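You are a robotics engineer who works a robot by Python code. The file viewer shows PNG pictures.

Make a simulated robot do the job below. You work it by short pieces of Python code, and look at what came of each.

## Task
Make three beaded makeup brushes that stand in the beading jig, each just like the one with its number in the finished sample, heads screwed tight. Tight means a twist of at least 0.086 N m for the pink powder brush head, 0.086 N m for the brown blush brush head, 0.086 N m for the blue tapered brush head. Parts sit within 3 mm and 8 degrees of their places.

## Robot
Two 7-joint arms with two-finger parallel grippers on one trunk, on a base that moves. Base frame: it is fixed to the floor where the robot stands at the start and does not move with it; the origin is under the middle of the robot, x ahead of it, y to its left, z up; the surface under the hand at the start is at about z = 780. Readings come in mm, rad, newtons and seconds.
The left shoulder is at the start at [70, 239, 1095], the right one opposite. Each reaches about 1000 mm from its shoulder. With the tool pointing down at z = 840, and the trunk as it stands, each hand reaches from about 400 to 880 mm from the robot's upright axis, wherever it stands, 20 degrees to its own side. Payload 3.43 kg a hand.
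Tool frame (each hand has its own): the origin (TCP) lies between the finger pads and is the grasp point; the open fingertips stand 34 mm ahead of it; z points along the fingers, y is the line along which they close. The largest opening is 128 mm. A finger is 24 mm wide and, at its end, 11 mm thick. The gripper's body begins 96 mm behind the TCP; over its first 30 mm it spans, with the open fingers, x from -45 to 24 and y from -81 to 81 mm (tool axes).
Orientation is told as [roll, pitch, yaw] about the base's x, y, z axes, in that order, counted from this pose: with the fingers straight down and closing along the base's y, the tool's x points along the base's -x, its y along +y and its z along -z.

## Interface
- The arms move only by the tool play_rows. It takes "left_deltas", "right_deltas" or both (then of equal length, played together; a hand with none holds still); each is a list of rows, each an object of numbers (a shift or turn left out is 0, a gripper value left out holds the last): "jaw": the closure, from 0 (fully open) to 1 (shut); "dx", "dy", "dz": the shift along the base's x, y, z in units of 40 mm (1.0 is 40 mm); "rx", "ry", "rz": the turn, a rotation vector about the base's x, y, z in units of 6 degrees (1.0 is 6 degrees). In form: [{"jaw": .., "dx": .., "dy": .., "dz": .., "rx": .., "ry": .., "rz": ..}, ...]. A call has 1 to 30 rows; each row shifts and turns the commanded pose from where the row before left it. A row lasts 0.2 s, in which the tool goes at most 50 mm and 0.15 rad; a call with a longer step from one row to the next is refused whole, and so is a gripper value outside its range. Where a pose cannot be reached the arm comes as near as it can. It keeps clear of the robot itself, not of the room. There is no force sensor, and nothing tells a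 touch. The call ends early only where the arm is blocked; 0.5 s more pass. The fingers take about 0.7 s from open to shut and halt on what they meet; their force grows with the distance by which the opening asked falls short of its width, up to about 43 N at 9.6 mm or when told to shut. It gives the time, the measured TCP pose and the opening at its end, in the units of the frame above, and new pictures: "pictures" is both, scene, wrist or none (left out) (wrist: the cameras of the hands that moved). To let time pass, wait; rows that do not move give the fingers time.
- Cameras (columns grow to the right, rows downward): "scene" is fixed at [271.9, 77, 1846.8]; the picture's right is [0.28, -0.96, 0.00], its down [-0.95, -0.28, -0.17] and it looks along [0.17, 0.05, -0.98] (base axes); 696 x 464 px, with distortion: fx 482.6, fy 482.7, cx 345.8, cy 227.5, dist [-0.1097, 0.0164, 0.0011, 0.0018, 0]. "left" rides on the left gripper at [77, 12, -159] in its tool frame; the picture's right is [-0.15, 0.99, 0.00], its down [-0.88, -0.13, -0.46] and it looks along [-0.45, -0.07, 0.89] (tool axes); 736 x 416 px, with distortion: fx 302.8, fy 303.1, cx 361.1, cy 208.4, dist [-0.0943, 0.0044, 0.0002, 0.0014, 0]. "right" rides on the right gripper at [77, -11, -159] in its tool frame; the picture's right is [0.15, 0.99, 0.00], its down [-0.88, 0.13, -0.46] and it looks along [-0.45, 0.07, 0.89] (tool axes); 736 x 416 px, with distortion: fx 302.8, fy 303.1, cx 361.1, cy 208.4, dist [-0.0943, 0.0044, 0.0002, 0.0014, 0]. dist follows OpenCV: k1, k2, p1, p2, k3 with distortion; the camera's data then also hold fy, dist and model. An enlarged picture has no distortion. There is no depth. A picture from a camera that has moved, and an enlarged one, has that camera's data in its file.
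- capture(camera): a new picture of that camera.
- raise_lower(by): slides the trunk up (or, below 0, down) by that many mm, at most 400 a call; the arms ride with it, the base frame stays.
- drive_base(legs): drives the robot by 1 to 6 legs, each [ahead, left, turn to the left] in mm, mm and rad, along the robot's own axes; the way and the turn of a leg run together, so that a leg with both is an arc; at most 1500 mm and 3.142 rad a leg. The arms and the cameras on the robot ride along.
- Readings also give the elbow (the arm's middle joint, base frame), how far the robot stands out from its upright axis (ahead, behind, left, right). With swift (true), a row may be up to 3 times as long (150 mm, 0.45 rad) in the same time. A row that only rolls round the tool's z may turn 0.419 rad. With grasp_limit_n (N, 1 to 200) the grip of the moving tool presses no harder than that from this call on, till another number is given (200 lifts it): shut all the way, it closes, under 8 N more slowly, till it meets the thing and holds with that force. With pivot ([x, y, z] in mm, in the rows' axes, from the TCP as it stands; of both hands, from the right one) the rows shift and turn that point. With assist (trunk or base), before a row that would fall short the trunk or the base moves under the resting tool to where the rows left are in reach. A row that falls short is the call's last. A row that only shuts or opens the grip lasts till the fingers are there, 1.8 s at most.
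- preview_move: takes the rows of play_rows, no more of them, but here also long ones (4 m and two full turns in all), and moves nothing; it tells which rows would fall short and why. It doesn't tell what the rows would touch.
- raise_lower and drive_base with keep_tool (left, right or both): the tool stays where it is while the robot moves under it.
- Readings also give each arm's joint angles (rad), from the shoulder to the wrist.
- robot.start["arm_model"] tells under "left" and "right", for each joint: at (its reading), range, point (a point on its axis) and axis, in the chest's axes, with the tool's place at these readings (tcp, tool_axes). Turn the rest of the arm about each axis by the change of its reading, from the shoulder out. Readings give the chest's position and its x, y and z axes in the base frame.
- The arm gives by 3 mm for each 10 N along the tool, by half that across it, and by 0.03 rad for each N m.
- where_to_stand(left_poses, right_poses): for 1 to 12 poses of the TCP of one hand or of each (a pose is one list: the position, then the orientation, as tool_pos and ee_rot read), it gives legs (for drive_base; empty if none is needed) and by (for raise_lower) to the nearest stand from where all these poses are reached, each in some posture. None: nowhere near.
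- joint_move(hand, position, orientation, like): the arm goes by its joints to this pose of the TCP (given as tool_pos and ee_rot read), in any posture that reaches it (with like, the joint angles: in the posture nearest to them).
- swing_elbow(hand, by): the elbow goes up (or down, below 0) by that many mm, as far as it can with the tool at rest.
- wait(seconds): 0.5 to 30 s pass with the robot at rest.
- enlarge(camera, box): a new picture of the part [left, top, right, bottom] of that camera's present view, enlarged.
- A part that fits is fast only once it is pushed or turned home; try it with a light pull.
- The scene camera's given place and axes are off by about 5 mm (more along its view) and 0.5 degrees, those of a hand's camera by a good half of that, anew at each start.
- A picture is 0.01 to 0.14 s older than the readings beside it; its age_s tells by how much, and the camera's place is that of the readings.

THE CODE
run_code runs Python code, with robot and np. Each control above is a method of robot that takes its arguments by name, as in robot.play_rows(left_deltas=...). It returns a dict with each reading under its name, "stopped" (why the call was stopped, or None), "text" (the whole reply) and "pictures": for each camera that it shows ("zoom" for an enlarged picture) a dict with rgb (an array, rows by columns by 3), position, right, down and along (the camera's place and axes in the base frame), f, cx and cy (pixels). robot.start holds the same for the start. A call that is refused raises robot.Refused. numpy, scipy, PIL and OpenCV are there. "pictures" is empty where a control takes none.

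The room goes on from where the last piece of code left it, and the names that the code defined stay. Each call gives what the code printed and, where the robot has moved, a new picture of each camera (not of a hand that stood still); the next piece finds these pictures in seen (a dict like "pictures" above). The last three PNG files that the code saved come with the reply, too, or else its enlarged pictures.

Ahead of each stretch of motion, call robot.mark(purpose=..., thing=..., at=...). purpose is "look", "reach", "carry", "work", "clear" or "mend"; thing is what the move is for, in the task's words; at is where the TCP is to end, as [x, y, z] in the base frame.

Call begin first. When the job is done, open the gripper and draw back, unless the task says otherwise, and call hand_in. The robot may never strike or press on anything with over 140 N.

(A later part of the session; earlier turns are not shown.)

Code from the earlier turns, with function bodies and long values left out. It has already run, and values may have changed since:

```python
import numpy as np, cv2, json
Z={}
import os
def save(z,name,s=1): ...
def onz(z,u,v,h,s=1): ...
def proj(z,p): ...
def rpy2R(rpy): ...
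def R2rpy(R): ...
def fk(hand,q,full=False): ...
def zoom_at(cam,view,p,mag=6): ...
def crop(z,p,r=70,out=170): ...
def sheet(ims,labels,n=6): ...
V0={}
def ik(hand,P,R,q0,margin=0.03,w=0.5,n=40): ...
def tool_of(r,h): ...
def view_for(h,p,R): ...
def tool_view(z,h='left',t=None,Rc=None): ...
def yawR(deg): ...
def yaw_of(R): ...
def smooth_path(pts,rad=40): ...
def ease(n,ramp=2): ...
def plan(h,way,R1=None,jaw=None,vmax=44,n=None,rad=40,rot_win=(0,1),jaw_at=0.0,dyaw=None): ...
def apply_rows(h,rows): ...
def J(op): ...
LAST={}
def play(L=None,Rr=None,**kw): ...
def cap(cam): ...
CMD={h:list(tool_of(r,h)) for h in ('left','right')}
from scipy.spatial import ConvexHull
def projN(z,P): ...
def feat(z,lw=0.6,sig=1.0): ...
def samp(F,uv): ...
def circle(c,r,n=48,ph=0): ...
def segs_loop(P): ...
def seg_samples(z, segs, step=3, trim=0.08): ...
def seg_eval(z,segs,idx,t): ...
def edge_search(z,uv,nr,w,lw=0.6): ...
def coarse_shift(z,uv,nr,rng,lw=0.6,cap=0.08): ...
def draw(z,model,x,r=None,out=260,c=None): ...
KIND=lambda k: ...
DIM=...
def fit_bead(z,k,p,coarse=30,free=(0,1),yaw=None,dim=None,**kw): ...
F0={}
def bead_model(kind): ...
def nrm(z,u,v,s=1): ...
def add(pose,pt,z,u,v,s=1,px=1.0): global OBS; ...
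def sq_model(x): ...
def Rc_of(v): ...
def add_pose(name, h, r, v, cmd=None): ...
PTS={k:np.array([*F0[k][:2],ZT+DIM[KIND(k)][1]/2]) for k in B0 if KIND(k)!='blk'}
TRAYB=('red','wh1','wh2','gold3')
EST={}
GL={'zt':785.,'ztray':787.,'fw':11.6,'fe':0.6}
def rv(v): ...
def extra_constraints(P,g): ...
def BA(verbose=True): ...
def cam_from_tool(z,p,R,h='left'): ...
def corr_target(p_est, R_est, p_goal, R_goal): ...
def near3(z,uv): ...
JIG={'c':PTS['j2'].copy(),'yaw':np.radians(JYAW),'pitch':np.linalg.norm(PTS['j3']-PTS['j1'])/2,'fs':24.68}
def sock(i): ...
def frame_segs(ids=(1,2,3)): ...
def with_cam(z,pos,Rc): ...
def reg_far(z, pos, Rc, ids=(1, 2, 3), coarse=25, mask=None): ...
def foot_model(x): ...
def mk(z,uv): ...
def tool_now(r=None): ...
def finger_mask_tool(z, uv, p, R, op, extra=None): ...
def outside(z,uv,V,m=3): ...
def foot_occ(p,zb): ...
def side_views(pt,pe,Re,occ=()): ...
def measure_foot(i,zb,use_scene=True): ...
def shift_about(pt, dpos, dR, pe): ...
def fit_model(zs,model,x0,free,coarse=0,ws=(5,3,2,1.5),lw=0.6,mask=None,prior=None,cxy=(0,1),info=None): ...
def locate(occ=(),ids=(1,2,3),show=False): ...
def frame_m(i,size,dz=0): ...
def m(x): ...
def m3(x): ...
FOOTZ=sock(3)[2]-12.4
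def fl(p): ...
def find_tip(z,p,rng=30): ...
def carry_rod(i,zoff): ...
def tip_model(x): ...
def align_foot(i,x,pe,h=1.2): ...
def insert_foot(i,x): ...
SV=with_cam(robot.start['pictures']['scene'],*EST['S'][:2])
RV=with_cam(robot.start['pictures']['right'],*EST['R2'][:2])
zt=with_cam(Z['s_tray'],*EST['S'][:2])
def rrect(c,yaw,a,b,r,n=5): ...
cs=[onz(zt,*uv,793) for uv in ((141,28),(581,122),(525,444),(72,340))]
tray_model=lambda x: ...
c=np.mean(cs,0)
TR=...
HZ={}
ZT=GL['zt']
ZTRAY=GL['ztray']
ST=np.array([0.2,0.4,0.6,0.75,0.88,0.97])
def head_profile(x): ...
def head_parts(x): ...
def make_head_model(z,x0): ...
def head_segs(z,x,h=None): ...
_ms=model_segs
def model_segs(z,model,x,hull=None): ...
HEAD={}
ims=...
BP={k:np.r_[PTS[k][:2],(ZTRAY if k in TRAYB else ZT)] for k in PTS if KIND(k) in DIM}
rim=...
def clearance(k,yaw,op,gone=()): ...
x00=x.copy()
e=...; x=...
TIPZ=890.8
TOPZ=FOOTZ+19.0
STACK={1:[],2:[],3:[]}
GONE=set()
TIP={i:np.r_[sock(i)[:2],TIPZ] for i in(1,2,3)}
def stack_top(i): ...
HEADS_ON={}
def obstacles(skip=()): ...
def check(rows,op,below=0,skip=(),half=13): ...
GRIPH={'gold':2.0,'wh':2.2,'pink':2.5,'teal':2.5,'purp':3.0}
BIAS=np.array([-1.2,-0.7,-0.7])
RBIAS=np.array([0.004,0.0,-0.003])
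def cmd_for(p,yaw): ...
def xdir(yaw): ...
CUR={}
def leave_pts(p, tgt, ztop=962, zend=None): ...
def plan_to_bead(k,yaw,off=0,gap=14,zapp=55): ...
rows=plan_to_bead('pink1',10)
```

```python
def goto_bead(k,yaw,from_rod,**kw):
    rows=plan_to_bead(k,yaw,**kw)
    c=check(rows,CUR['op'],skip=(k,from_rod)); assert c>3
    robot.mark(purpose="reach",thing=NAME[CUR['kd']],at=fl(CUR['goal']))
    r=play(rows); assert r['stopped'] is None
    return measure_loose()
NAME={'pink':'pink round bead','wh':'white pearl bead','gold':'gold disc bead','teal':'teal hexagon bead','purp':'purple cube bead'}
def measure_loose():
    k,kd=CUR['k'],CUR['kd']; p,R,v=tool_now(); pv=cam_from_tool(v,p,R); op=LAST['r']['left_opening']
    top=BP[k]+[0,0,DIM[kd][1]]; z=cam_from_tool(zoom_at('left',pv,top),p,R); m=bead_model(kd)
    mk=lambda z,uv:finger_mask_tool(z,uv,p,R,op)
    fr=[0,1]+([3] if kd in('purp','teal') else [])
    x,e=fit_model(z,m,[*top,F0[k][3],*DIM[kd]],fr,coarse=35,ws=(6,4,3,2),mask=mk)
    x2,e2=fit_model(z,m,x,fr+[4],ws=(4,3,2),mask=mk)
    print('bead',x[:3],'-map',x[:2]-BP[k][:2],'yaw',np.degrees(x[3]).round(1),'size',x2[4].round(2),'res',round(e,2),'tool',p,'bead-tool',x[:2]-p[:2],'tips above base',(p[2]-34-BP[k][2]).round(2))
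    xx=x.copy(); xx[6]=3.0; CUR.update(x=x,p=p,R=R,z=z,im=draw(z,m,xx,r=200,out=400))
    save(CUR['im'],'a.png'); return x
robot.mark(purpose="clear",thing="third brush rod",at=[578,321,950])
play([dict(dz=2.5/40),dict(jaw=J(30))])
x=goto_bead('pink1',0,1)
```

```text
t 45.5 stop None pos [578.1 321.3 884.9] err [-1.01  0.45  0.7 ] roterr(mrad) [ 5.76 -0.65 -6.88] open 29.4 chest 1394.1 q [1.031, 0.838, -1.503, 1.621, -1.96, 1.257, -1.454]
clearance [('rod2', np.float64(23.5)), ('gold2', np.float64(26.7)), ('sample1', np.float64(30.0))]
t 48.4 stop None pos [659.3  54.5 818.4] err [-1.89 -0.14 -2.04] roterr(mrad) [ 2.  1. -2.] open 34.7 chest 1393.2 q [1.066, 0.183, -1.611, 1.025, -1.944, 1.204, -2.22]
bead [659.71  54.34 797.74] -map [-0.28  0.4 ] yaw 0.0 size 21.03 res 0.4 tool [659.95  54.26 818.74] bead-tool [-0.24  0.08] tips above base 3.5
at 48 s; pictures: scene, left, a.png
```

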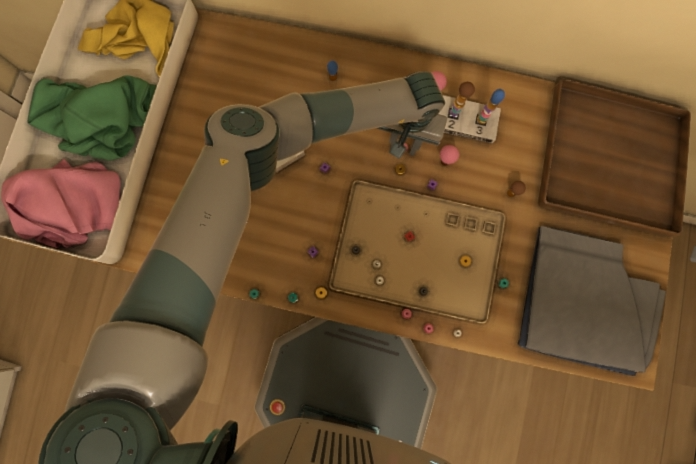

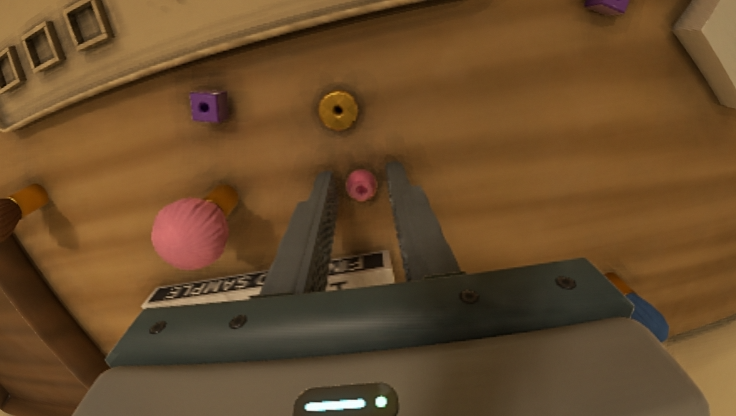

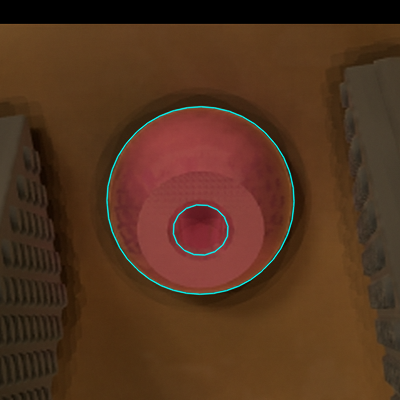

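```python
def grip_bead(force=12):
    kd=CUR['kd']; x,p=CUR['x'],CUR['p']
    g=np.r_[x[:2]+CUR['off']*xdir(CUR['yaw'])[:2],BP[CUR['k']][2]+34+GRIPH[kd]]; d=g-p
    rows=[]
    if np.linalg.norm(d)>0.8: rows.append(dict(dx=d[0]/40,dy=d[1]/40,dz=d[2]/40,jaw=J(DIM[kd][0]+7)))
    r=play(rows+[{'jaw':1.0}],grasp_limit_n=force)
    p2,R2,v=tool_now(); zt=(p2[2]+(p[2]+(d[2] if rows else 0)))/2
    # bead's top centre in the tool frame
    top=BP[CUR['k']][2]+DIM[kd][1]; p2[2]=zt; pv=cam_from_tool(v,p2,R2); z=cam_from_tool(zoom_at('left',pv,np.r_[x[:2],top]),p2,R2)
    y=fit_held(z,p2,R2,x,kd); CUR['held']=R2.T@(y[:3]-p2); CUR['hyaw']=y[3]-np.radians(yaw_of(R2))
    print('held top centre in tool',CUR['held'],'rel yaw',np.degrees(CUR['hyaw']).round(1),'open',r['left_opening'])
    yy=y.copy(); yy[6]=3.0; CUR['im2']=draw(z,bead_model(kd),yy,r=160,out=400)
    GONE.add(CUR['k']); return r['left_opening']
def held_mask(p,R,op):
    def mk(z,uv):
        q=np.array([R.T@(onz(z,a,b,(p+R@[0,0,26])[2])-p) for a,b in uv]); return np.abs(q[:,1])<op/2-1.2
    return mk
def fit_held(z,p,R,x0,kd):
    op=LAST['r']['left_opening']; m=bead_model(kd); x0=np.array(x0,float); x0[6]=HOLE[kd]
    x,e=fit_model(z,m,x0,[0,1]+([3] if kd in('purp','teal') else []),coarse=25,ws=(6,4,3,2),mask=held_mask(p,R,op),prior=lambda y:np.array([(R.T@(y[:3]-p))[1]/0.4,(y[3]-x0[3])/0.1]))
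    print('  fit_held res',round(e,2)); return x
HOLE={'pink':2.8,'wh':2.8,'gold':2.8,'teal':2.8,'purp':2.8}
def carry_bead(i,yaw,hov=4.0,zup=60):
    kd=CUR['kd']; h=DIM[kd][1]; R=yawR(yaw); p=CMD['left'][0]
    g=np.r_[TIP[i][:2],TIPZ+hov+h]-R@CUR['held']; pc,Rc=cmd_for(g,yaw)
    d,L,far=leave_pts(pc,p); way=[p+[0,0,zup]]; rad=[min(35,zup-20)]
    if far>20: way.append(np.r_[pc[:2],pc[2]+18]+d*min(far+45,L*0.7)); rad.append(40)
    elif L>130: way.append(np.r_[pc[:2],pc[2]+14]+d*55); rad.append(30)
    way+=[pc+[0,0,22],pc]; rad.append(18)
    path,s=smooth_path([p]+way,rad)
    rows=plan('left',way,Rc,rad=rad,rot_win=(20/s[-1],1-20/s[-1]),vmax=42)
    c=check(rows,DIM[kd][0],below=GRIPH[kd]+1,skip=(i,)); assert c>3
    robot.mark(purpose="carry",thing=NAME[kd]+" onto rod %d"%i,at=fl(g+[0,0,stack_top(i)-TIPZ-hov]))
    r=play(rows); assert r['stopped'] is None
    CUR['rod']=i
    return measure_held()
def stack_occ():
    return [np.r_[circle(np.r_[sock(i)[:2],TOPZ],13,12),circle(np.r_[sock(i)[:2],stack_top(i)],13,12)] for i in(1,2,3) if STACK[i]]+[np.r_[circle(np.r_[sock(i)[:2],TOPZ],3,8),circle(np.r_[sock(i)[:2],TIPZ],3,8)] for i in(1,2,3)]+[foot_model([*sock(i)[:2],806,JIG['yaw'],19,7,1])[0] for i in(1,2,3)]
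def rod_lines(i,ztop=None):
    a=np.r_[sock(i)[:2],stack_top(i)]; b=np.r_[TIP[i][:2],TIPZ]
    return [(a,b)]
def measure_held():
    kd,i=CUR['kd'],CUR['rod']; h=DIM[kd][1]; p0=CMD['left'][0]+BIAS; R0_=CMD['left'][1]
    top=p0+R0_@CUR['held']; occ=stack_occ()+[np.r_[circle(top,15,12),circle(top-[0,0,h],15,12)]]
    pe,Re,ZZ,v=locate(occ); top=pe+Re@CUR['held']
    z=cam_from_tool(zoom_at('left',v,top),pe,Re); m=bead_model(kd)
    x=fit_held(z,pe,Re,[*top,np.radians(yaw_of(Re))+CUR['hyaw'],*DIM[kd]],kd)
    print('held now',Re.T@(x[:3]-pe),'underside centre - tip',x[:3]-[0,0,h]-TIP[i],'yaw-jig',np.degrees(x[3]-JIG['yaw']).round(1))
    zs,zr=side_views(np.r_[sock(i)[:2],865],pe,Re,occ)
    mm=lambda y:(m(y)[0],m(y)[1]+segs_loop(circle(TIP[i],1.97,12)))
    ims=[CUR.get('im2',np.zeros((400,400,3),np.uint8)),draw(z,mm,x,r=160,out=400),draw(zr,mm,x,r=60,out=400),draw(zs,mm,x,r=80,out=400)]
    save(sheet(ims,['grip','left','right','scene'],2),'a.png')
    CUR.update(x=x,pe=pe,Re=Re); return x
o=grip_bead()
if o>17: x=carry_bead(1,30)
```

```text
t 49.9 stop None pos [659.3  54.1 817.3] err [-1.65 -0.62 -2.14] roterr(mrad) [ 4.99  3.01 -0.01] open 18.8 chest 1393.2 q [1.066, 0.182, -1.613, 1.018, -1.941, 1.208, -2.224]
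  fit_held res 0.35
held top centre in tool [ 0.42  0.05 19.96] rel yaw -0.2 open 18.8
clearance [('gold2', np.float64(26.5)), ('sample1', np.float64(30.2)), ('sample2', np.float64(33.5))]
t 52.6 stop None pos [577.8 323.5 931.4] err [-2.31  0.72 -0.56] roterr(mrad) [5.23 1.88 1.4 ] open 18.8 chest 1394.4 q [1.122, 0.876, -1.525, 1.696, -1.901, 1.311, -1.758]
locate: d [ 0.27 -1.16  0.01 -0.67  0.03 -0.77] res 0.11 inl 0.98 n [243, 304, 245] 
   tool [578.77 322.92 931.86] -cmd [-1.34  0.13 -0.1 ] [4.7  2.8  0.83] rp(mrad) [2.01 2.06] yaw 30.22
  fit_held res 0.52
held now [ 0.42  0.09 19.96] underside centre - tip [-0.22  0.87  4.6 ] yaw-jig -18.9
scene reg [ 0.18 -0.09] 0.24
right reg [-0.09  0.38] 0.1
at 53 s; pictures: scene, left, a.png
```

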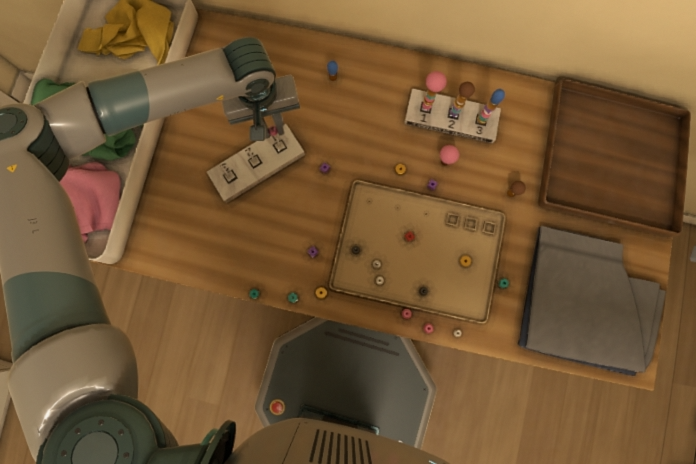

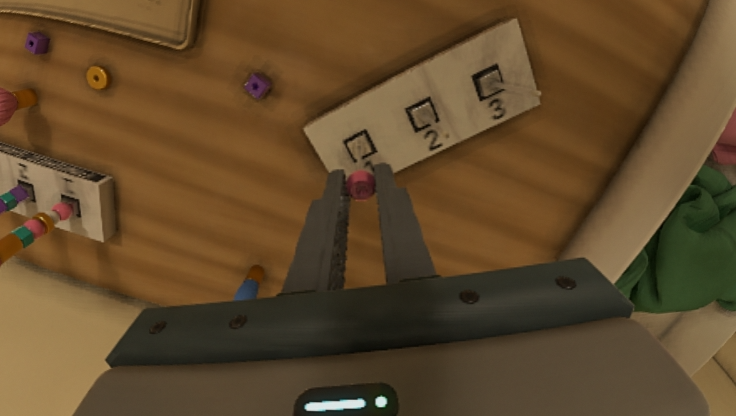

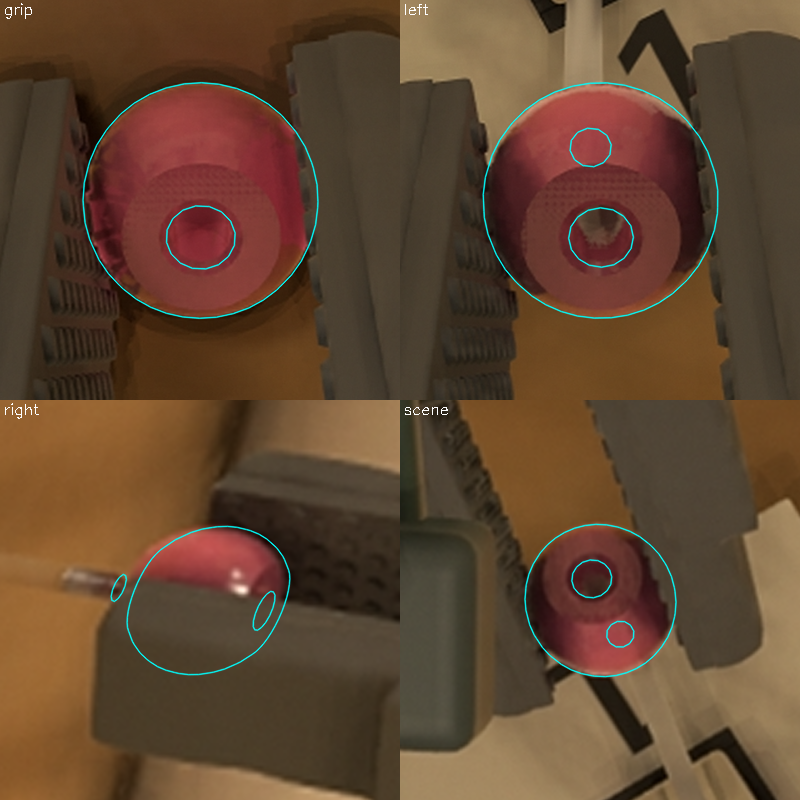

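```python
def rod_segs(z,x,h=None):
    # x: tip x,y, z low, z high ; two silhouette lines of the shaft
    c=np.array([x[0],x[1],0]); d=c-np.r_[z['position'][:2],0]; d/=np.linalg.norm(d); n=np.array([-d[1],d[0],0])*1.97
    return [(c+s*n+[0,0,x[2]],c+s*n+[0,0,x[3]]) for s in(-1,1)],0
rod_segs.custom=True
def measure_rod(i,views,pe,Re,occ):
    op=LAST['r']['left_opening']
    def mk(z,uv):
        ok=finger_mask_tool(z,uv,pe,Re,op)
        for V in occ: ok&=outside(z,uv,V,1)
        return ok
    x0=np.array([*sock(i)[:2],max(stack_top(i)+2,845),TIPZ-1.5]); inf={}
    x,e=fit_model(views,rod_segs,x0,[0,1],ws=(7,5,3,2),lw=2.0,mask=mk,prior=lambda y:(y[:2]-x0[:2])/0.7,info=inf)
    print('rod',i,'off socket',x[:2]-x0[:2],'res',round(e,2),'sd',inf['sd'],'n',inf['n']); return x
def measure_held():
    kd,i=CUR['kd'],CUR['rod']; h=DIM[kd][1]; p0=CMD['left'][0]+BIAS; R0_=CMD['left'][1]
    top=p0+R0_@CUR['held']; occ=stack_occ()+[np.r_[circle(top,15,12),circle(top-[0,0,h],15,12)]]
    pe,Re,ZZ,v=locate(occ); top=pe+Re@CUR['held']
    z=cam_from_tool(zoom_at('left',v,top-[0,0,35]),pe,Re); m=bead_model(kd)
    x=fit_held(z,pe,Re,[*top,np.radians(yaw_of(Re))+CUR['hyaw'],*DIM[kd]],kd)
    zs,zr=side_views(np.r_[sock(i)[:2],862],pe,Re,occ)
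    xr=measure_rod(i,[z,zr,zs],pe,Re,[m(x)[0]]); TIP[i]=np.r_[xr[:2],TIPZ]
    print('held now',Re.T@(x[:3]-pe),'underside centre - tip',x[:3]-[0,0,h]-TIP[i],'yaw-jig',np.degrees(x[3]-JIG['yaw']).round(1))
    def mm(zz): return lambda y:(m(y)[0],m(y)[1]+segs_loop(circle(TIP[i],1.97,12))+rod_segs(zz,[*xr[:2],xr[2],xr[2]+15])[0])
    ims=[draw(z,mm(z),x,r=190,out=400),draw(zr,mm(zr),x,r=80,out=400),draw(zs,mm(zs),x,r=80,out=400)]
    save(sheet(ims,['left','right','scene'],3),'a.png')
    CUR.update(x=x,pe=pe,Re=Re); return x
x=measure_held()
```

```text
locate: d [ 0.27 -1.16  0.02 -0.67  0.03 -0.77] res 0.11 inl 0.98 n [243, 304, 245] 
   tool [578.77 322.92 931.86] -cmd [-1.34  0.13 -0.1 ] [4.7  2.79 0.84] rp(mrad) [2.   2.06] yaw 30.22
  fit_held res 0.69
scene reg [ 0.22 -0.14] 0.2
right reg [-0.07  0.29] 0.08
rod 1 off socket [-0.21 -0.82] res 0.49 sd [0.21 0.11] n 128
held now [ 0.48  0.11 19.96] underside centre - tip [-0.06  1.68  4.6 ] yaw-jig -18.9
at 53 s; pictures: a.png
```

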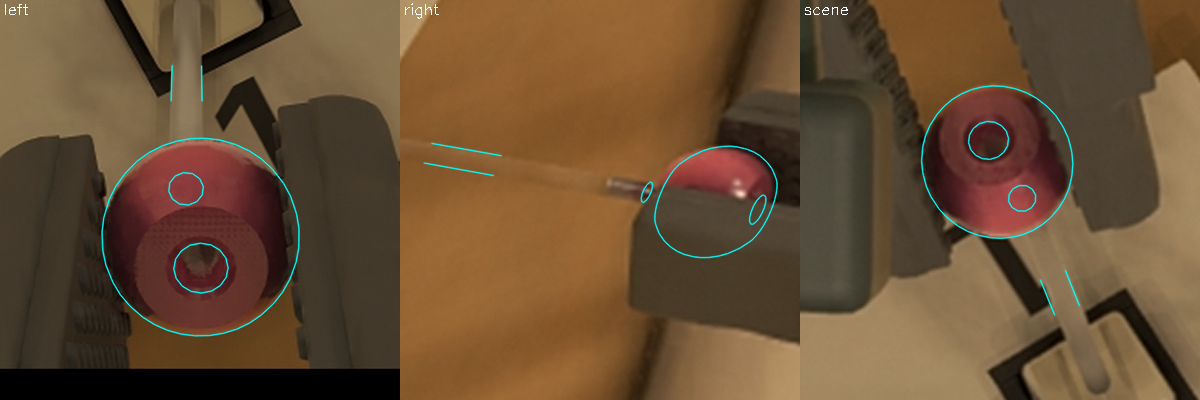

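```python
def start_thread(depth=5.0):
    kd,i,x=CUR['kd'],CUR['rod'],CUR['x']; h=DIM[kd][1]; d=TIP[i]-(x[:3]-[0,0,h]); gap=-d[2]
    d1=max(gap-2.5,0); rest=gap-d1+depth
    rows=[dict(dx=d[0]/40,dy=d[1]/40,dz=-d1/40),dict(dz=-0.25*rest/40),dict(dz=-0.35*rest/40),dict(dz=-0.4*rest/40)]
    r=play(rows); CUR['zb']=TIPZ-depth
    p,R,v=tool_now(); exp=CUR['pe']+[d[0],d[1],-gap-depth]
    pv=cam_from_tool(v,p,R); top=p+R@CUR['held']; z=cam_from_tool(zoom_at('left',pv,top),p,R)
    y=fit_held(z,p,R,[*top,np.radians(yaw_of(R))+CUR['hyaw'],*DIM[kd]],kd)
    slip=R.T@(y[:3]-p)-CUR['held']; lag=p[2]-exp[2]; print('tool - expected',p-exp,'slip',slip)
    CUR['im3']=draw(z,bead_model(kd),y,r=160,out=400); CUR['raw3']=crop(z,y[:3],r=120,out=400)
    return lag<1.6 and np.abs(slip).max()<1.2
ok=start_thread(); print(ok)
zr=with_cam(zoom_at('right',RV,TIP[1]),*EST['R2'][:2])
save(sheet([CUR['im3'],CUR['raw3'],crop(zr,TIP[1],r=80,out=400)],'abc',3),'a.png')
```

```text
t 53.8 stop None pos [578.6 320.  923.6] err [-1.57 -1.1   1.25] roterr(mrad) [5.73 1.02 1.4 ] open 18.8 chest 1394.4 q [1.11, 0.864, -1.531, 1.682, -1.911, 1.3, -1.756]
  fit_held res 0.56
tool - expected [ 0.55 -0.74  1.02] slip [-0.    0.01  0.  ]
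True
at 54 s; pictures: scene, left, a.png
```

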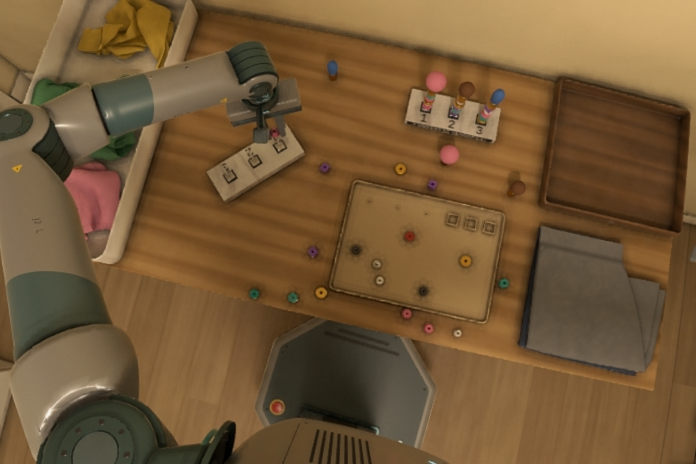

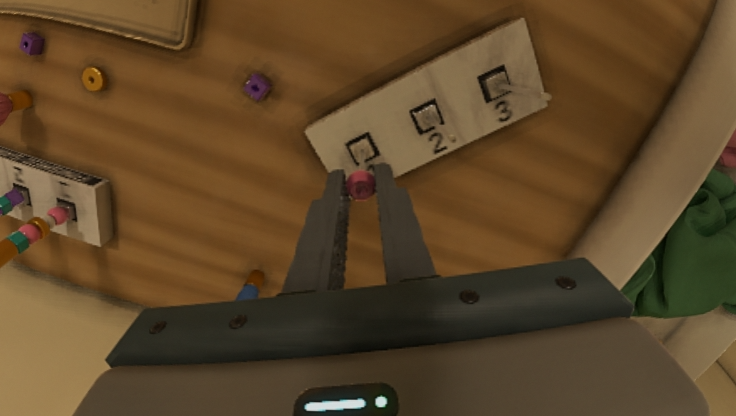

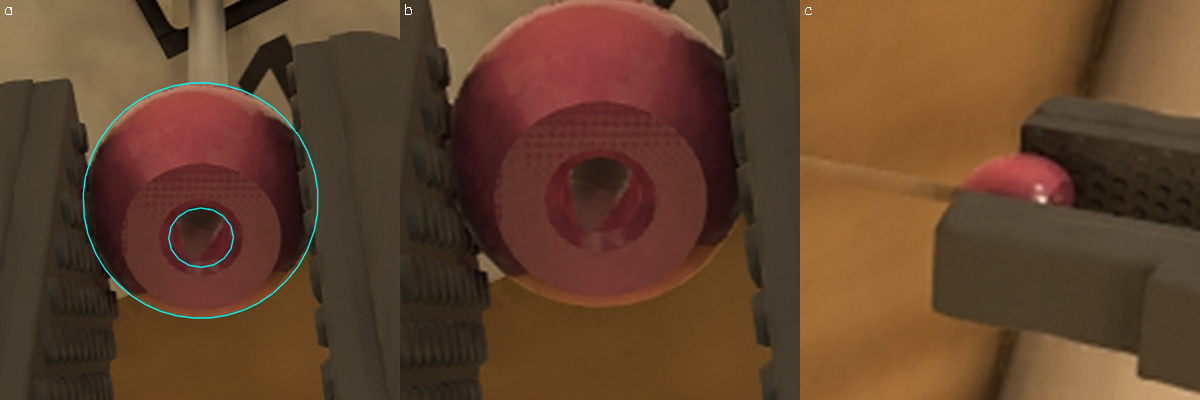

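```python
def finish_thread(gap=0.8):
    kd,i=CUR['kd'],CUR['rod']; dz=CUR['zb']-(stack_top(i)+gap)
    p=CMD['left'][0]; back=0.0
    if dz>0.5:
        r=play(plan('left',[p-[0,0,dz]],vmax=18 if dz>25 else 8))
    p,R,v=tool_now(); top=p+R@CUR['held']; print('underside above seat',round(top[2]-DIM[kd][1]-stack_top(i),2),'xy off',top[:2]-TIP[i][:2],'lag',round(p[2]-CMD['left'][0][2],2))
    assert p[2]-CMD['left'][0][2]<3
    robot.mark(purpose="clear",thing=NAME[kd],at=fl([*p[:2],950]))
    play([dict(jaw=J(DIM[kd][0]+12))])
    STACK[i].append(CUR['k'])
    zr=with_cam(zoom_at('right',RV,np.r_[sock(i)[:2],850]),*EST['R2'][:2]); z=cam_from_tool(zoom_at('left',cam_from_tool(v,p,R),top),p,R)
    save(sheet([crop(z,top,r=200,out=400),crop(zr,top,r=100,out=400)],['left','right'],2),'b.png')
finish_thread()
```

```text
t 55.6 stop None pos [578.3 319.7 850.9] err [-1.87 -1.4   0.48] roterr(mrad) [5.73 1.02 1.4 ] open 18.8 chest 1394.4 q [1.016, 0.803, -1.555, 1.548, -1.97, 1.187, -1.794]
underside above seat 1.56 xy off [-0.06 -0.77] lag 0.66
t 56.2 stop None pos [577.8 319.7 851.3] err [-2.37 -1.4   0.88] roterr(mrad) [-1.33 -0.78 -0.59] open 32.6 chest 1394.4 q [1.014, 0.806, -1.552, 1.552, -1.967, 1.182, -1.798]
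at 56 s; pictures: scene, left, b.png
```

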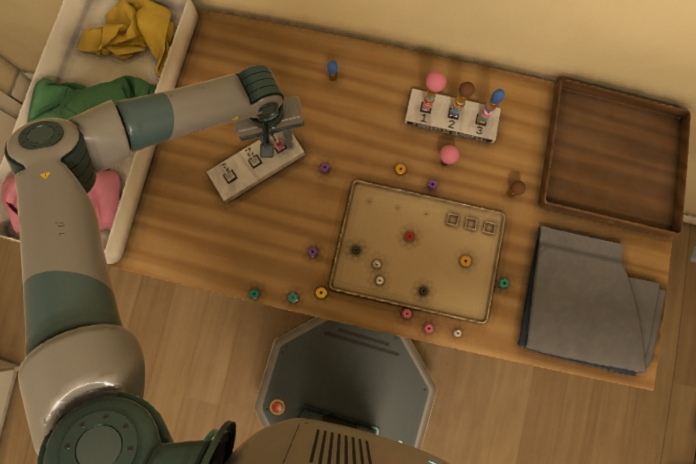

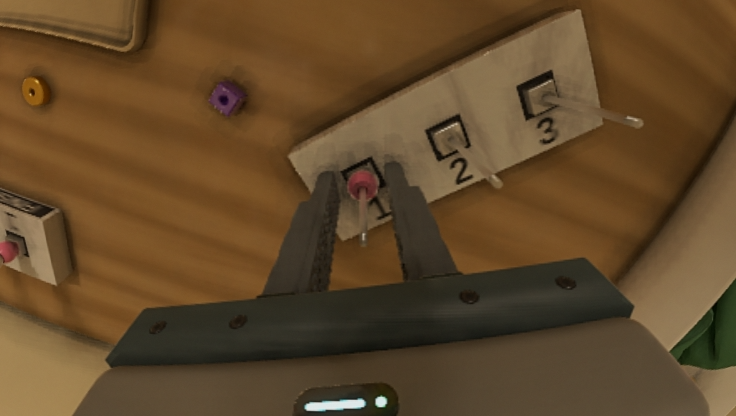

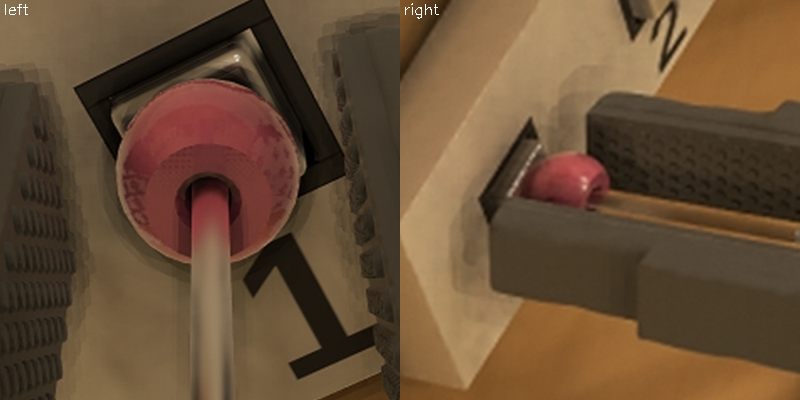

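```python
def measure_tips(ids=(1,2,3)):
    pe,Re,ZZ,v=locate(stack_occ()); ims=[]; op=LAST['r']['left_opening']
    for i in ids:
        z=zoom_at('left',v,TIP[i])
        if z is None: continue
        z=cam_from_tool(z,pe,Re); zs,zr=side_views(np.r_[sock(i)[:2],855],pe,Re,stack_occ())
        mk=lambda zz,uv:finger_mask_tool(zz,uv,pe,Re,op)
        x,e=fit_model([z],tip_model,TIP[i],[0,1],coarse=20,ws=(3,2),lw=1.2)
        x,e=fit_model([z,zr,zs],tip_model,x,[0,1,2],ws=(3,2,1.5),lw=1.2,mask=mk)
        print('tip',i,x-sock(i)*[1,1,0],round(e,2)); ims+=[draw(a,tip_model,x,out=260,r=r_) for a,r_ in((z,70),(zr,25),(zs,25))]
    save(sheet(ims,range(9),3),'c.png')
measure_tips()
```

```text
locate: d [-0.17 -0.35  0.3  -0.16  0.27  0.32] res 0.14 inl 0.94 n [139, 253, 164] 
   tool [578.04 320.03 851.2 ] -cmd [-2.13 -1.07  0.79] [-0.58 -0.18  0.29] rp(mrad) [-4.05  2.14] yaw 30.19
scene reg [ 0.22 -0.16] 0.16
right reg [0.24 0.05] 0.07
tip 1 [  0.68  -0.28 890.67] 0.56
scene reg [-0.   0.1] 0.24
right reg [ 0.11 -0.08] 0.08
tip 2 [ -0.68   0.56 891.19] 0.56
scene reg [-0.04  0.11] 0.2
right reg [0.18 0.17] 0.08
tip 3 [  0.13   0.75 891.89] 0.43
at 56 s; pictures: c.png
```

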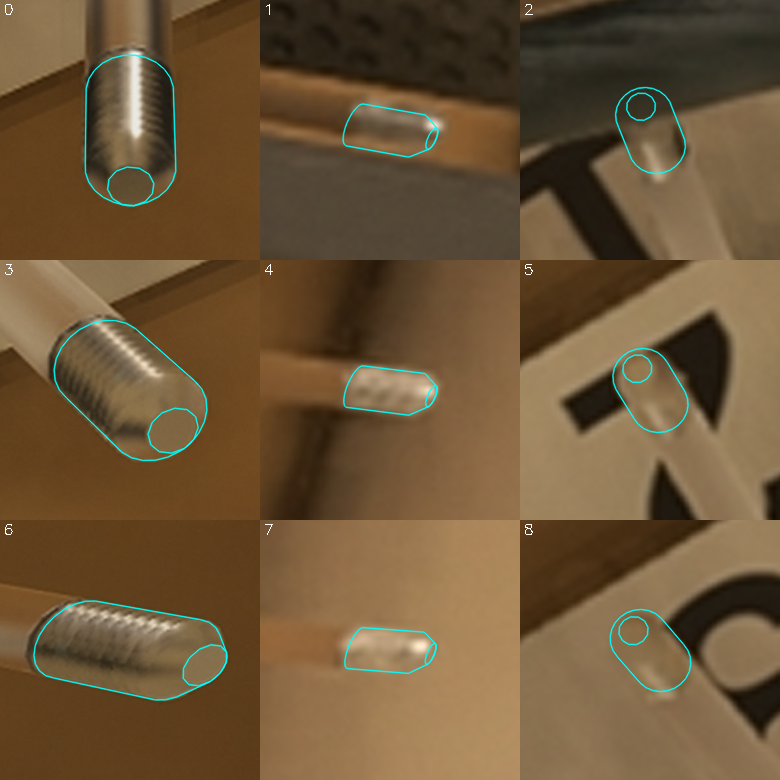

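```python
TIPZ=891.0
for i,o in ((1,(0.4,-0.4)),(2,(-0.6,0.5)),(3,(0.1,0.7))): TIP[i]=np.r_[sock(i)[:2]+o,TIPZ]
def fetch(k,yaw,from_rod,i,pyaw,**kw):
    goto_bead(k,yaw,from_rod,**kw); save(CUR['im'],'b.png')
    d=CUR['x'][:2]-BP[k][:2]; assert np.linalg.norm(d)<2.5
    o=grip_bead(); assert abs(o-(DIM[CUR['kd']][0]-1.8))<CUR.get('tol',1.9)
    return carry_bead(i,pyaw)
x=fetch('wh1',28,1,1,30)
```

```text
clearance [('wh2', np.float64(12.1)), ('blk1', np.float64(15.7)), ('rod2', np.float64(23.8))]
t 59.5 stop None pos [385.   39.  822.7] err [-1.69 -2.67 -0.87] roterr(mrad) [ 0.88 -0.53 -2.69] open 31.1 chest 1393.4 q [0.853, 0.394, -1.702, 1.918, -2.34, 1.443, -1.035]
bead [385.04  40.5  798.17] -map [-0.45 -0.47] yaw 0.0 size 17.14 res 0.29 tool [385.63  39.57 823.32] bead-tool [-0.58  0.93] tips above base 4.64
t 61.0 stop None pos [384.9  40.5 820.4] err [-1.21 -2.1  -0.73] roterr(mrad) [ 4.82  2.71 -2.7 ] open 14.8 chest 1393.4 q [0.852, 0.396, -1.703, 1.915, -2.339, 1.442, -1.038]
  fit_held res 0.4
held top centre in tool [ 0.17  0.03 22.61] rel yaw -28.0 open 14.8
clearance [('wh2', np.float64(12.0)), ('blk1', np.float64(18.2)), ('rod2', np.float64(39.8))]
t 64.2 stop None pos [578.4 321.  931.6] err [-1.88 -1.28 -0.21] roterr(mrad) [ 2.63  0.36 -6.6 ] open 14.8 chest 1393.5 q [1.117, 0.873, -1.522, 1.698, -1.906, 1.311, -1.761]
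locate: d [-0.29 -0.45  0.33 -0.26  0.25  0.79] res 0.12 inl 1.0 n [158, 281, 245] 
   tool [578.65 320.38 931.87] -cmd [-1.63 -1.9   0.06] [ 3.51  0.02 -6.47] rp(mrad) [-0.41  0.27] yaw 29.8
  fit_held res 0.4
scene reg [ 0.24 -0.15] 0.16
right reg [ 0.25 -0.04] 0.12
rod 1 off socket [-0.2  -0.66] res 0.53 sd [0.23 0.12] n 137
held now [ 0.2   0.03 22.61] underside centre - tip [ 0.14 -0.97  4.76] yaw-jig -47.1
at 64 s; pictures: scene, left, b.png, a.png
```

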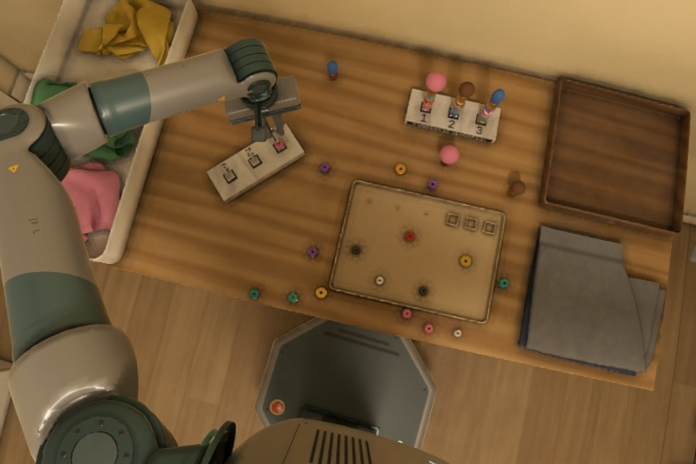

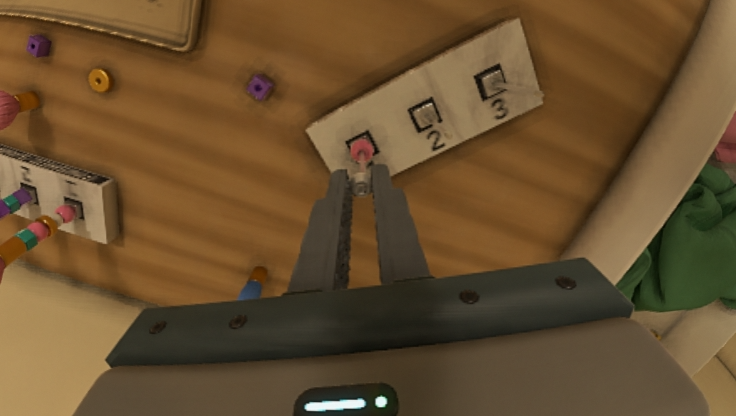

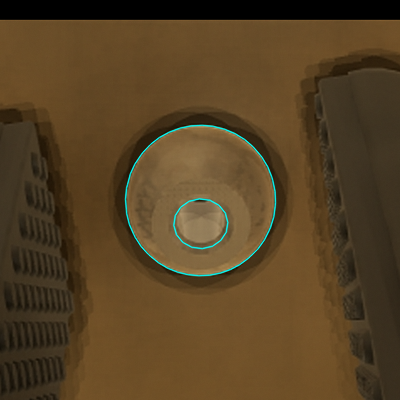

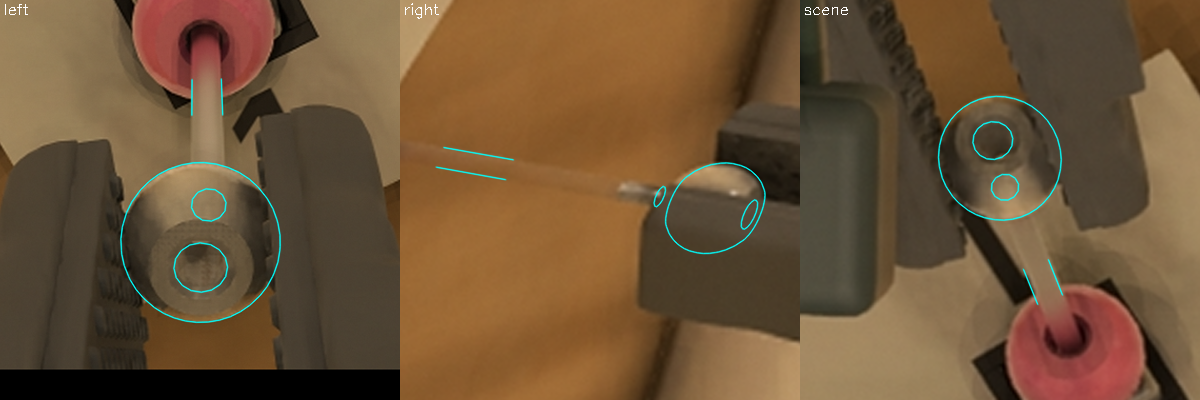

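```python
def thread():
    ok=start_thread()
    if not ok:
        save(sheet([CUR['im3'],CUR['raw3']],'ab',2),'c.png'); raise RuntimeError('check the bead')
    finish_thread(); os.replace('b.png','c.png')
thread()
x=fetch('gold2',15,1,1,30)
```

```text
t 65.3 stop None pos [578.3 322.5 922.9] err [-1.84 -0.75  0.86] roterr(mrad) [ 2.63  0.36 -6.6 ] open 14.8 chest 1393.5 q [1.105, 0.867, -1.525, 1.684, -1.915, 1.297, -1.766]
  fit_held res 0.49
tool - expected [-0.2   1.23  0.89] slip [-0.07  0.03 -0.  ]
t 67.6 stop None pos [578.4 319.7 866. ] err [-1.74 -3.55 -0.41] roterr(mrad) [ 2.63  0.36 -6.6 ] open 14.8 chest 1393.6 q [1.03, 0.819, -1.545, 1.576, -1.96, 1.21, -1.798]
underside above seat -0.06 xy off [ 0.31 -0.16] lag -0.8
t 68.2 stop None pos [578.3 320.6 864.6] err [-1.84 -2.65 -1.81] roterr(mrad) [ 4.37  1.36 -6.6 ] open 29.0 chest 1393.5 q [1.03, 0.817, -1.545, 1.574, -1.96, 1.21, -1.798]
clearance [('rod2', np.float64(19.6)), ('stack2', np.float64(27.0)), ('purp3', np.float64(35.4))]
t 71.2 stop None pos [608.2  46.  818.4] err [-2.46 -1.83 -1.54] roterr(mrad) [ 2.07 -0.52  2.2 ] open 38.1 chest 1392.8 q [1.037, 0.253, -1.623, 1.258, -2.025, 1.244, -1.782]
bead [609.64  47.42 789.74] -map [0.18 0.29] yaw 0.0 size 23.35 res 0.62 tool [608.65  46.42 819.12] bead-tool [0.99 1.  ] tips above base 3.88
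t 72.7 stop None pos [609.8  46.8 818. ] err [-1.86 -2.04 -0.06] roterr(mrad) [ 2.26  2.63 -5.8 ] open 23.0 chest 1392.8 q [1.037, 0.25, -1.625, 1.244, -2.021, 1.243, -1.796]
  fit_held res 0.53
held top centre in tool [ 0.14 -0.03 27.81] rel yaw -14.9 open 23.0
clearance [('rod2', np.float64(36.4)), ('purp3', np.float64(40.2)), ('pink', np.float64(49.0))]
t 75.4 stop None pos [580.  322.  932.5] err [ 0.38 -0.06  0.49] roterr(mrad) [ 3.13 -0.51 -7.6 ] open 23.0 chest 1392.3 q [1.129, 0.874, -1.532, 1.698, -1.897, 1.307, -1.761]
locate: d [ 0.02 -0.77  0.64 -0.56 -0.13  1.83] res 0.18 inl 0.99 n [156, 284, 244] 
   tool [579.7  321.55 933.24] -cmd [ 0.08 -0.51  1.22] [ 2.91  0.94 -4.72] rp(mrad) [-0.48  1.36] yaw 29.9
  fit_held res 0.93
scene reg [ 0.24 -0.14] 0.15
right reg [-0.06  0.26] 0.07
rod 1 off socket [-0.22 -0.77] res 0.49 sd [0.24 0.13] n 103
held now [ 0.56  0.16 27.81] underside centre - tip [0.81 0.23 5.92] yaw-jig -33.9
at 75 s; pictures: scene, left, c.png, b.png, a.png
```

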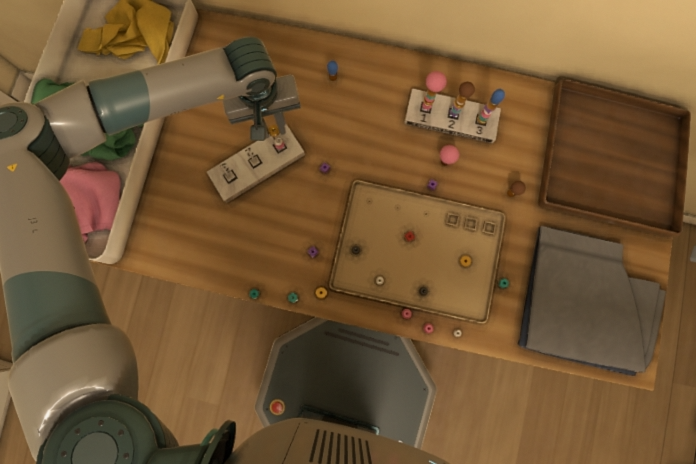

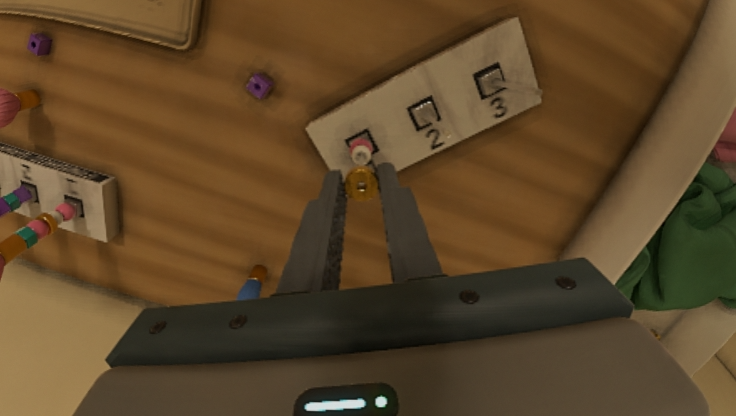

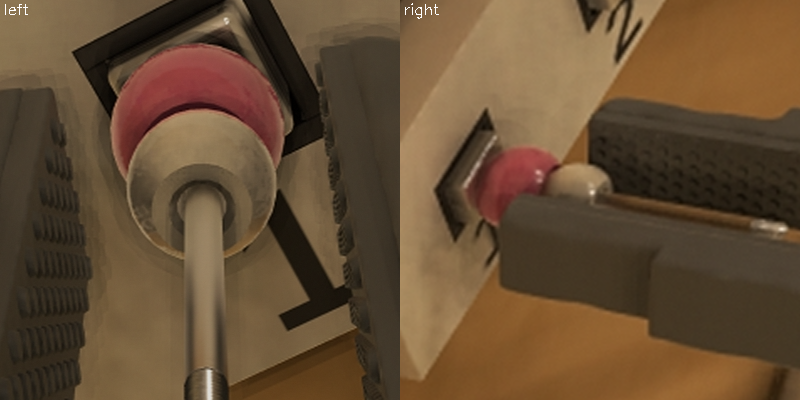

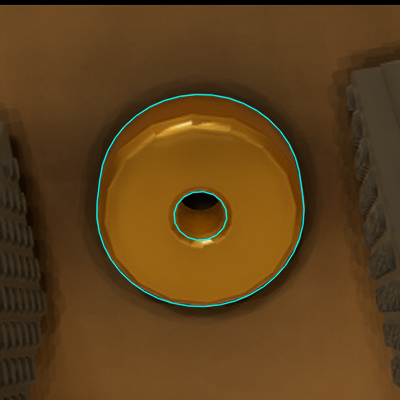

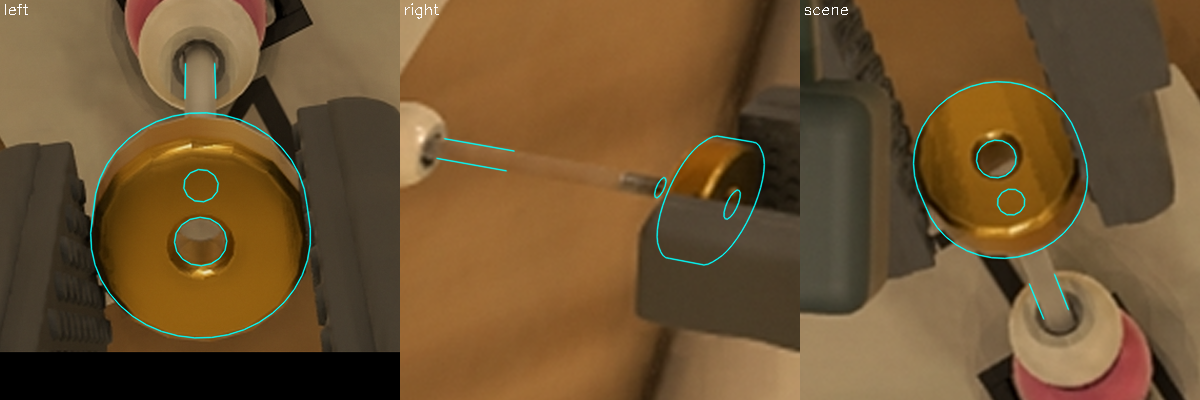

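```python
def blend():
    # average the hole's place as fitted at the grip and above the rod
    top=CUR['pe']+CUR['Re']@CUR['held']; CUR['x'][:2]=(CUR['x'][:2]+top[:2])/2
blend(); thread()
rows=plan_to_bead('pink3',3); print(robot.preview_move(left_deltas=rows)['text'])
x=fetch('pink3',3,1,1,30)
```

```text
t 76.6 stop None pos [578.1 320.4 920.2] err [-0.49 -1.41 -0.89] roterr(mrad) [ 3.13 -0.51 -7.6 ] open 23.0 chest 1392.3 q [1.112, 0.867, -1.538, 1.684, -1.913, 1.29, -1.759]
  fit_held res 1.1
tool - expected [-0.52 -0.33 -1.66] slip [ 0.33  0.1  -0.  ]
t 77.8 stop None pos [577.4 320.6 879.2] err [-1.19 -1.21  0.25] roterr(mrad) [ 3.13 -0.51 -5.6 ] open 23.0 chest 1392.4 q [1.056, 0.834, -1.552, 1.613, -1.946, 1.227, -1.78]
underside above seat 0.14 xy off [-1.24 -0.03] lag 0.56
t 78.6 stop None pos [576.4 322.5 878.6] err [-2.19  0.69 -0.35] roterr(mrad) [ 5.87 -1.24 -7.6 ] open 35.7 chest 1392.3 q [1.054, 0.834, -1.553, 1.613, -1.95, 1.225, -1.778]
every row is in reach
clearance [('pink2', np.float64(10.6)), ('rod2', np.float64(20.4)), ('wh3', np.float64(23.0))]
t 82.7 stop None pos [ 284.3 -101.6  819.1] err [-0.84  0.7  -1.34] roterr(mrad) [ 4.   -0.   -3.36] open 35.7 chest 1394.8 q [0.813, 0.037, -1.848, 1.831, -2.382, 1.531, -1.166]
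bead [ 282.93 -103.2   797.74] -map [-1.01 -0.2 ] yaw 0.0 size 21.04 res 0.37 tool [ 283.93 -101.8   819.57] bead-tool [-1.  -1.4] tips above base 4.33
t 84.3 stop None pos [ 283.2 -105.3  817.8] err [-0.94 -1.59 -0.81] roterr(mrad) [ 1.95  0.89 -3.36] open 18.5 chest 1394.8 q [0.81, 0.031, -1.85, 1.824, -2.382, 1.525, -1.168]
  fit_held res 0.39
held top centre in tool [ 0.11  0.08 20.12] rel yaw -3.0 open 18.5
clearance [('pink2', np.float64(18.8)), ('wh3', np.float64(28.7)), ('rod2', np.float64(37.7))]
t 88.1 stop None pos [579.9 323.8 933.3] err [0.26 1.96 0.98] roterr(mrad) [ 2.27 -1.   -0.6 ] open 18.4 chest 1395.0 q [1.117, 0.878, -1.515, 1.695, -1.901, 1.312, -1.765]
locate: d [ 0.24 -1.06  0.3  -0.56  0.02 -0.04] res 0.09 inl 1.0 n [157, 285, 245] 
   tool [579.85 323.03 934.44] -cmd [0.21 1.19 2.12] [ 1.48 -0.06 -0.78] rp(mrad) [-2.21  1.21] yaw 30.13
  fit_held res 0.54
scene reg [ 0.23 -0.15] 0.19
right reg [0.16 0.04] 0.09
rod 1 off socket [-0.1  -0.66] res 0.53 sd [0.26 0.13] n 113
held now [ 0.18  0.02 20.12] underside centre - tip [1.27 1.65 6.82] yaw-jig -21.8
at 88 s; pictures: scene, left, c.png, b.png, a.png
```

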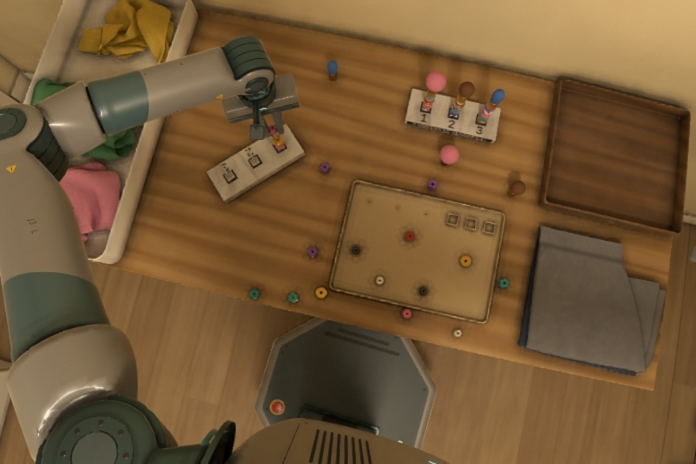

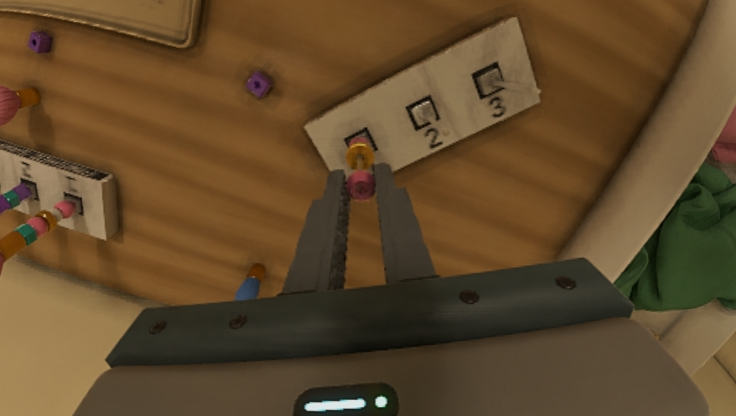

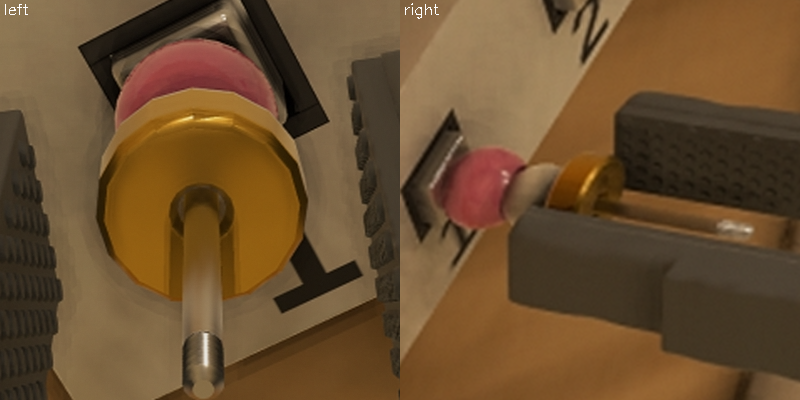

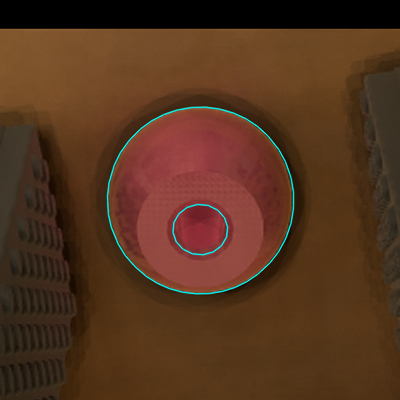

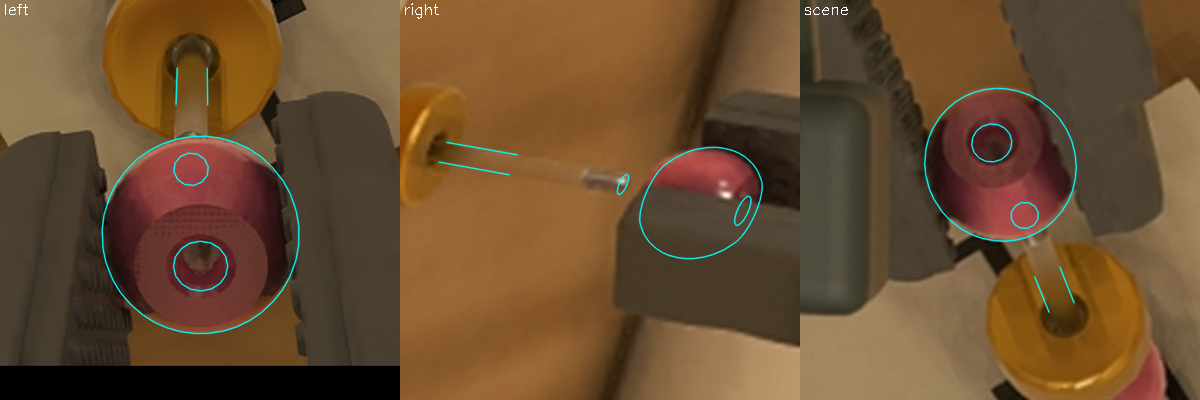

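```python
def thread():
    blend(); kd,i,x=CUR['kd'],CUR['rod'],CUR['x']; d=TIP[i]-(x[:3]-[0,0,DIM[kd][1]])
    if np.hypot(*d[:2])>1.3:
        play([dict(dx=0.85*d[0]/40,dy=0.85*d[1]/40,dz=min(d[2]+3.0,0)/40)]); measure_held(); blend()
    ok=start_thread()
    if not ok:
        save(sheet([CUR['im3'],CUR['raw3']],'ab',2),'c.png'); raise RuntimeError('check the bead')
    finish_thread(); os.replace('b.png','c.png')
thread()
rows=plan_to_bead('teal2',22.6); print(len(rows),robot.preview_move(left_deltas=rows)['text'])
```

```text
t 88.8 stop None pos [577.8 320.2 929.2] err [-0.75 -0.2   0.7 ] roterr(mrad) [ 3.28 -2.73 -0.6 ] open 18.4 chest 1395.0 q [1.11, 0.873, -1.518, 1.696, -1.909, 1.307, -1.756]
locate: d [ 0.47 -0.91  0.09 -0.65 -0.26  0.21] res 0.11 inl 1.0 n [157, 283, 243] 
   tool [577.86 320.5  930.15] -cmd [-0.69  0.1   1.65] [ 1.99 -1.44 -0.47] rp(mrad) [-2.47 -0.24] yaw 30.15
  fit_held res 0.45
scene reg [ 0.24 -0.15] 0.17
right reg [0.1  0.14] 0.05
rod 1 off socket [-0.08 -0.67] res 0.4 sd [0.25 0.14] n 77
held now [ 0.13  0.01 20.12] underside centre - tip [-0.66 -0.84  2.53] yaw-jig -21.8
t 90.1 stop None pos [576.4 320.9 921.4] err [-2.83 -0.31  0.43] roterr(mrad) [ 3.28 -2.73 -0.6 ] open 18.4 chest 1395.0 q [1.1, 0.867, -1.522, 1.684, -1.916, 1.295, -1.761]
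  fit_held res 0.39
tool - expected [-1.48 -0.07 -1.02] slip [ 0.02 -0.04  0.  ]
t 90.8 stop None pos [577.2 320.2 889.8] err [-2.03 -1.01  2.46] roterr(mrad) [ 4.14 -2.23 -0.6 ] open 18.4 chest 1395.0 q [1.056, 0.841, -1.532, 1.628, -1.944, 1.246, -1.775]
underside above seat 1.58 xy off [-0.88 -0.72] lag 2.43
t 91.6 stop None pos [578.1 320.1 887.8] err [-1.13 -1.11  0.46] roterr(mrad) [ 4.14 -2.23 -0.6 ] open 33.4 chest 1394.9 q [1.054, 0.84, -1.534, 1.627, -1.948, 1.244, -1.775]
13 every row is in reach
at 92 s; pictures: scene, left, a.png, c.png
```

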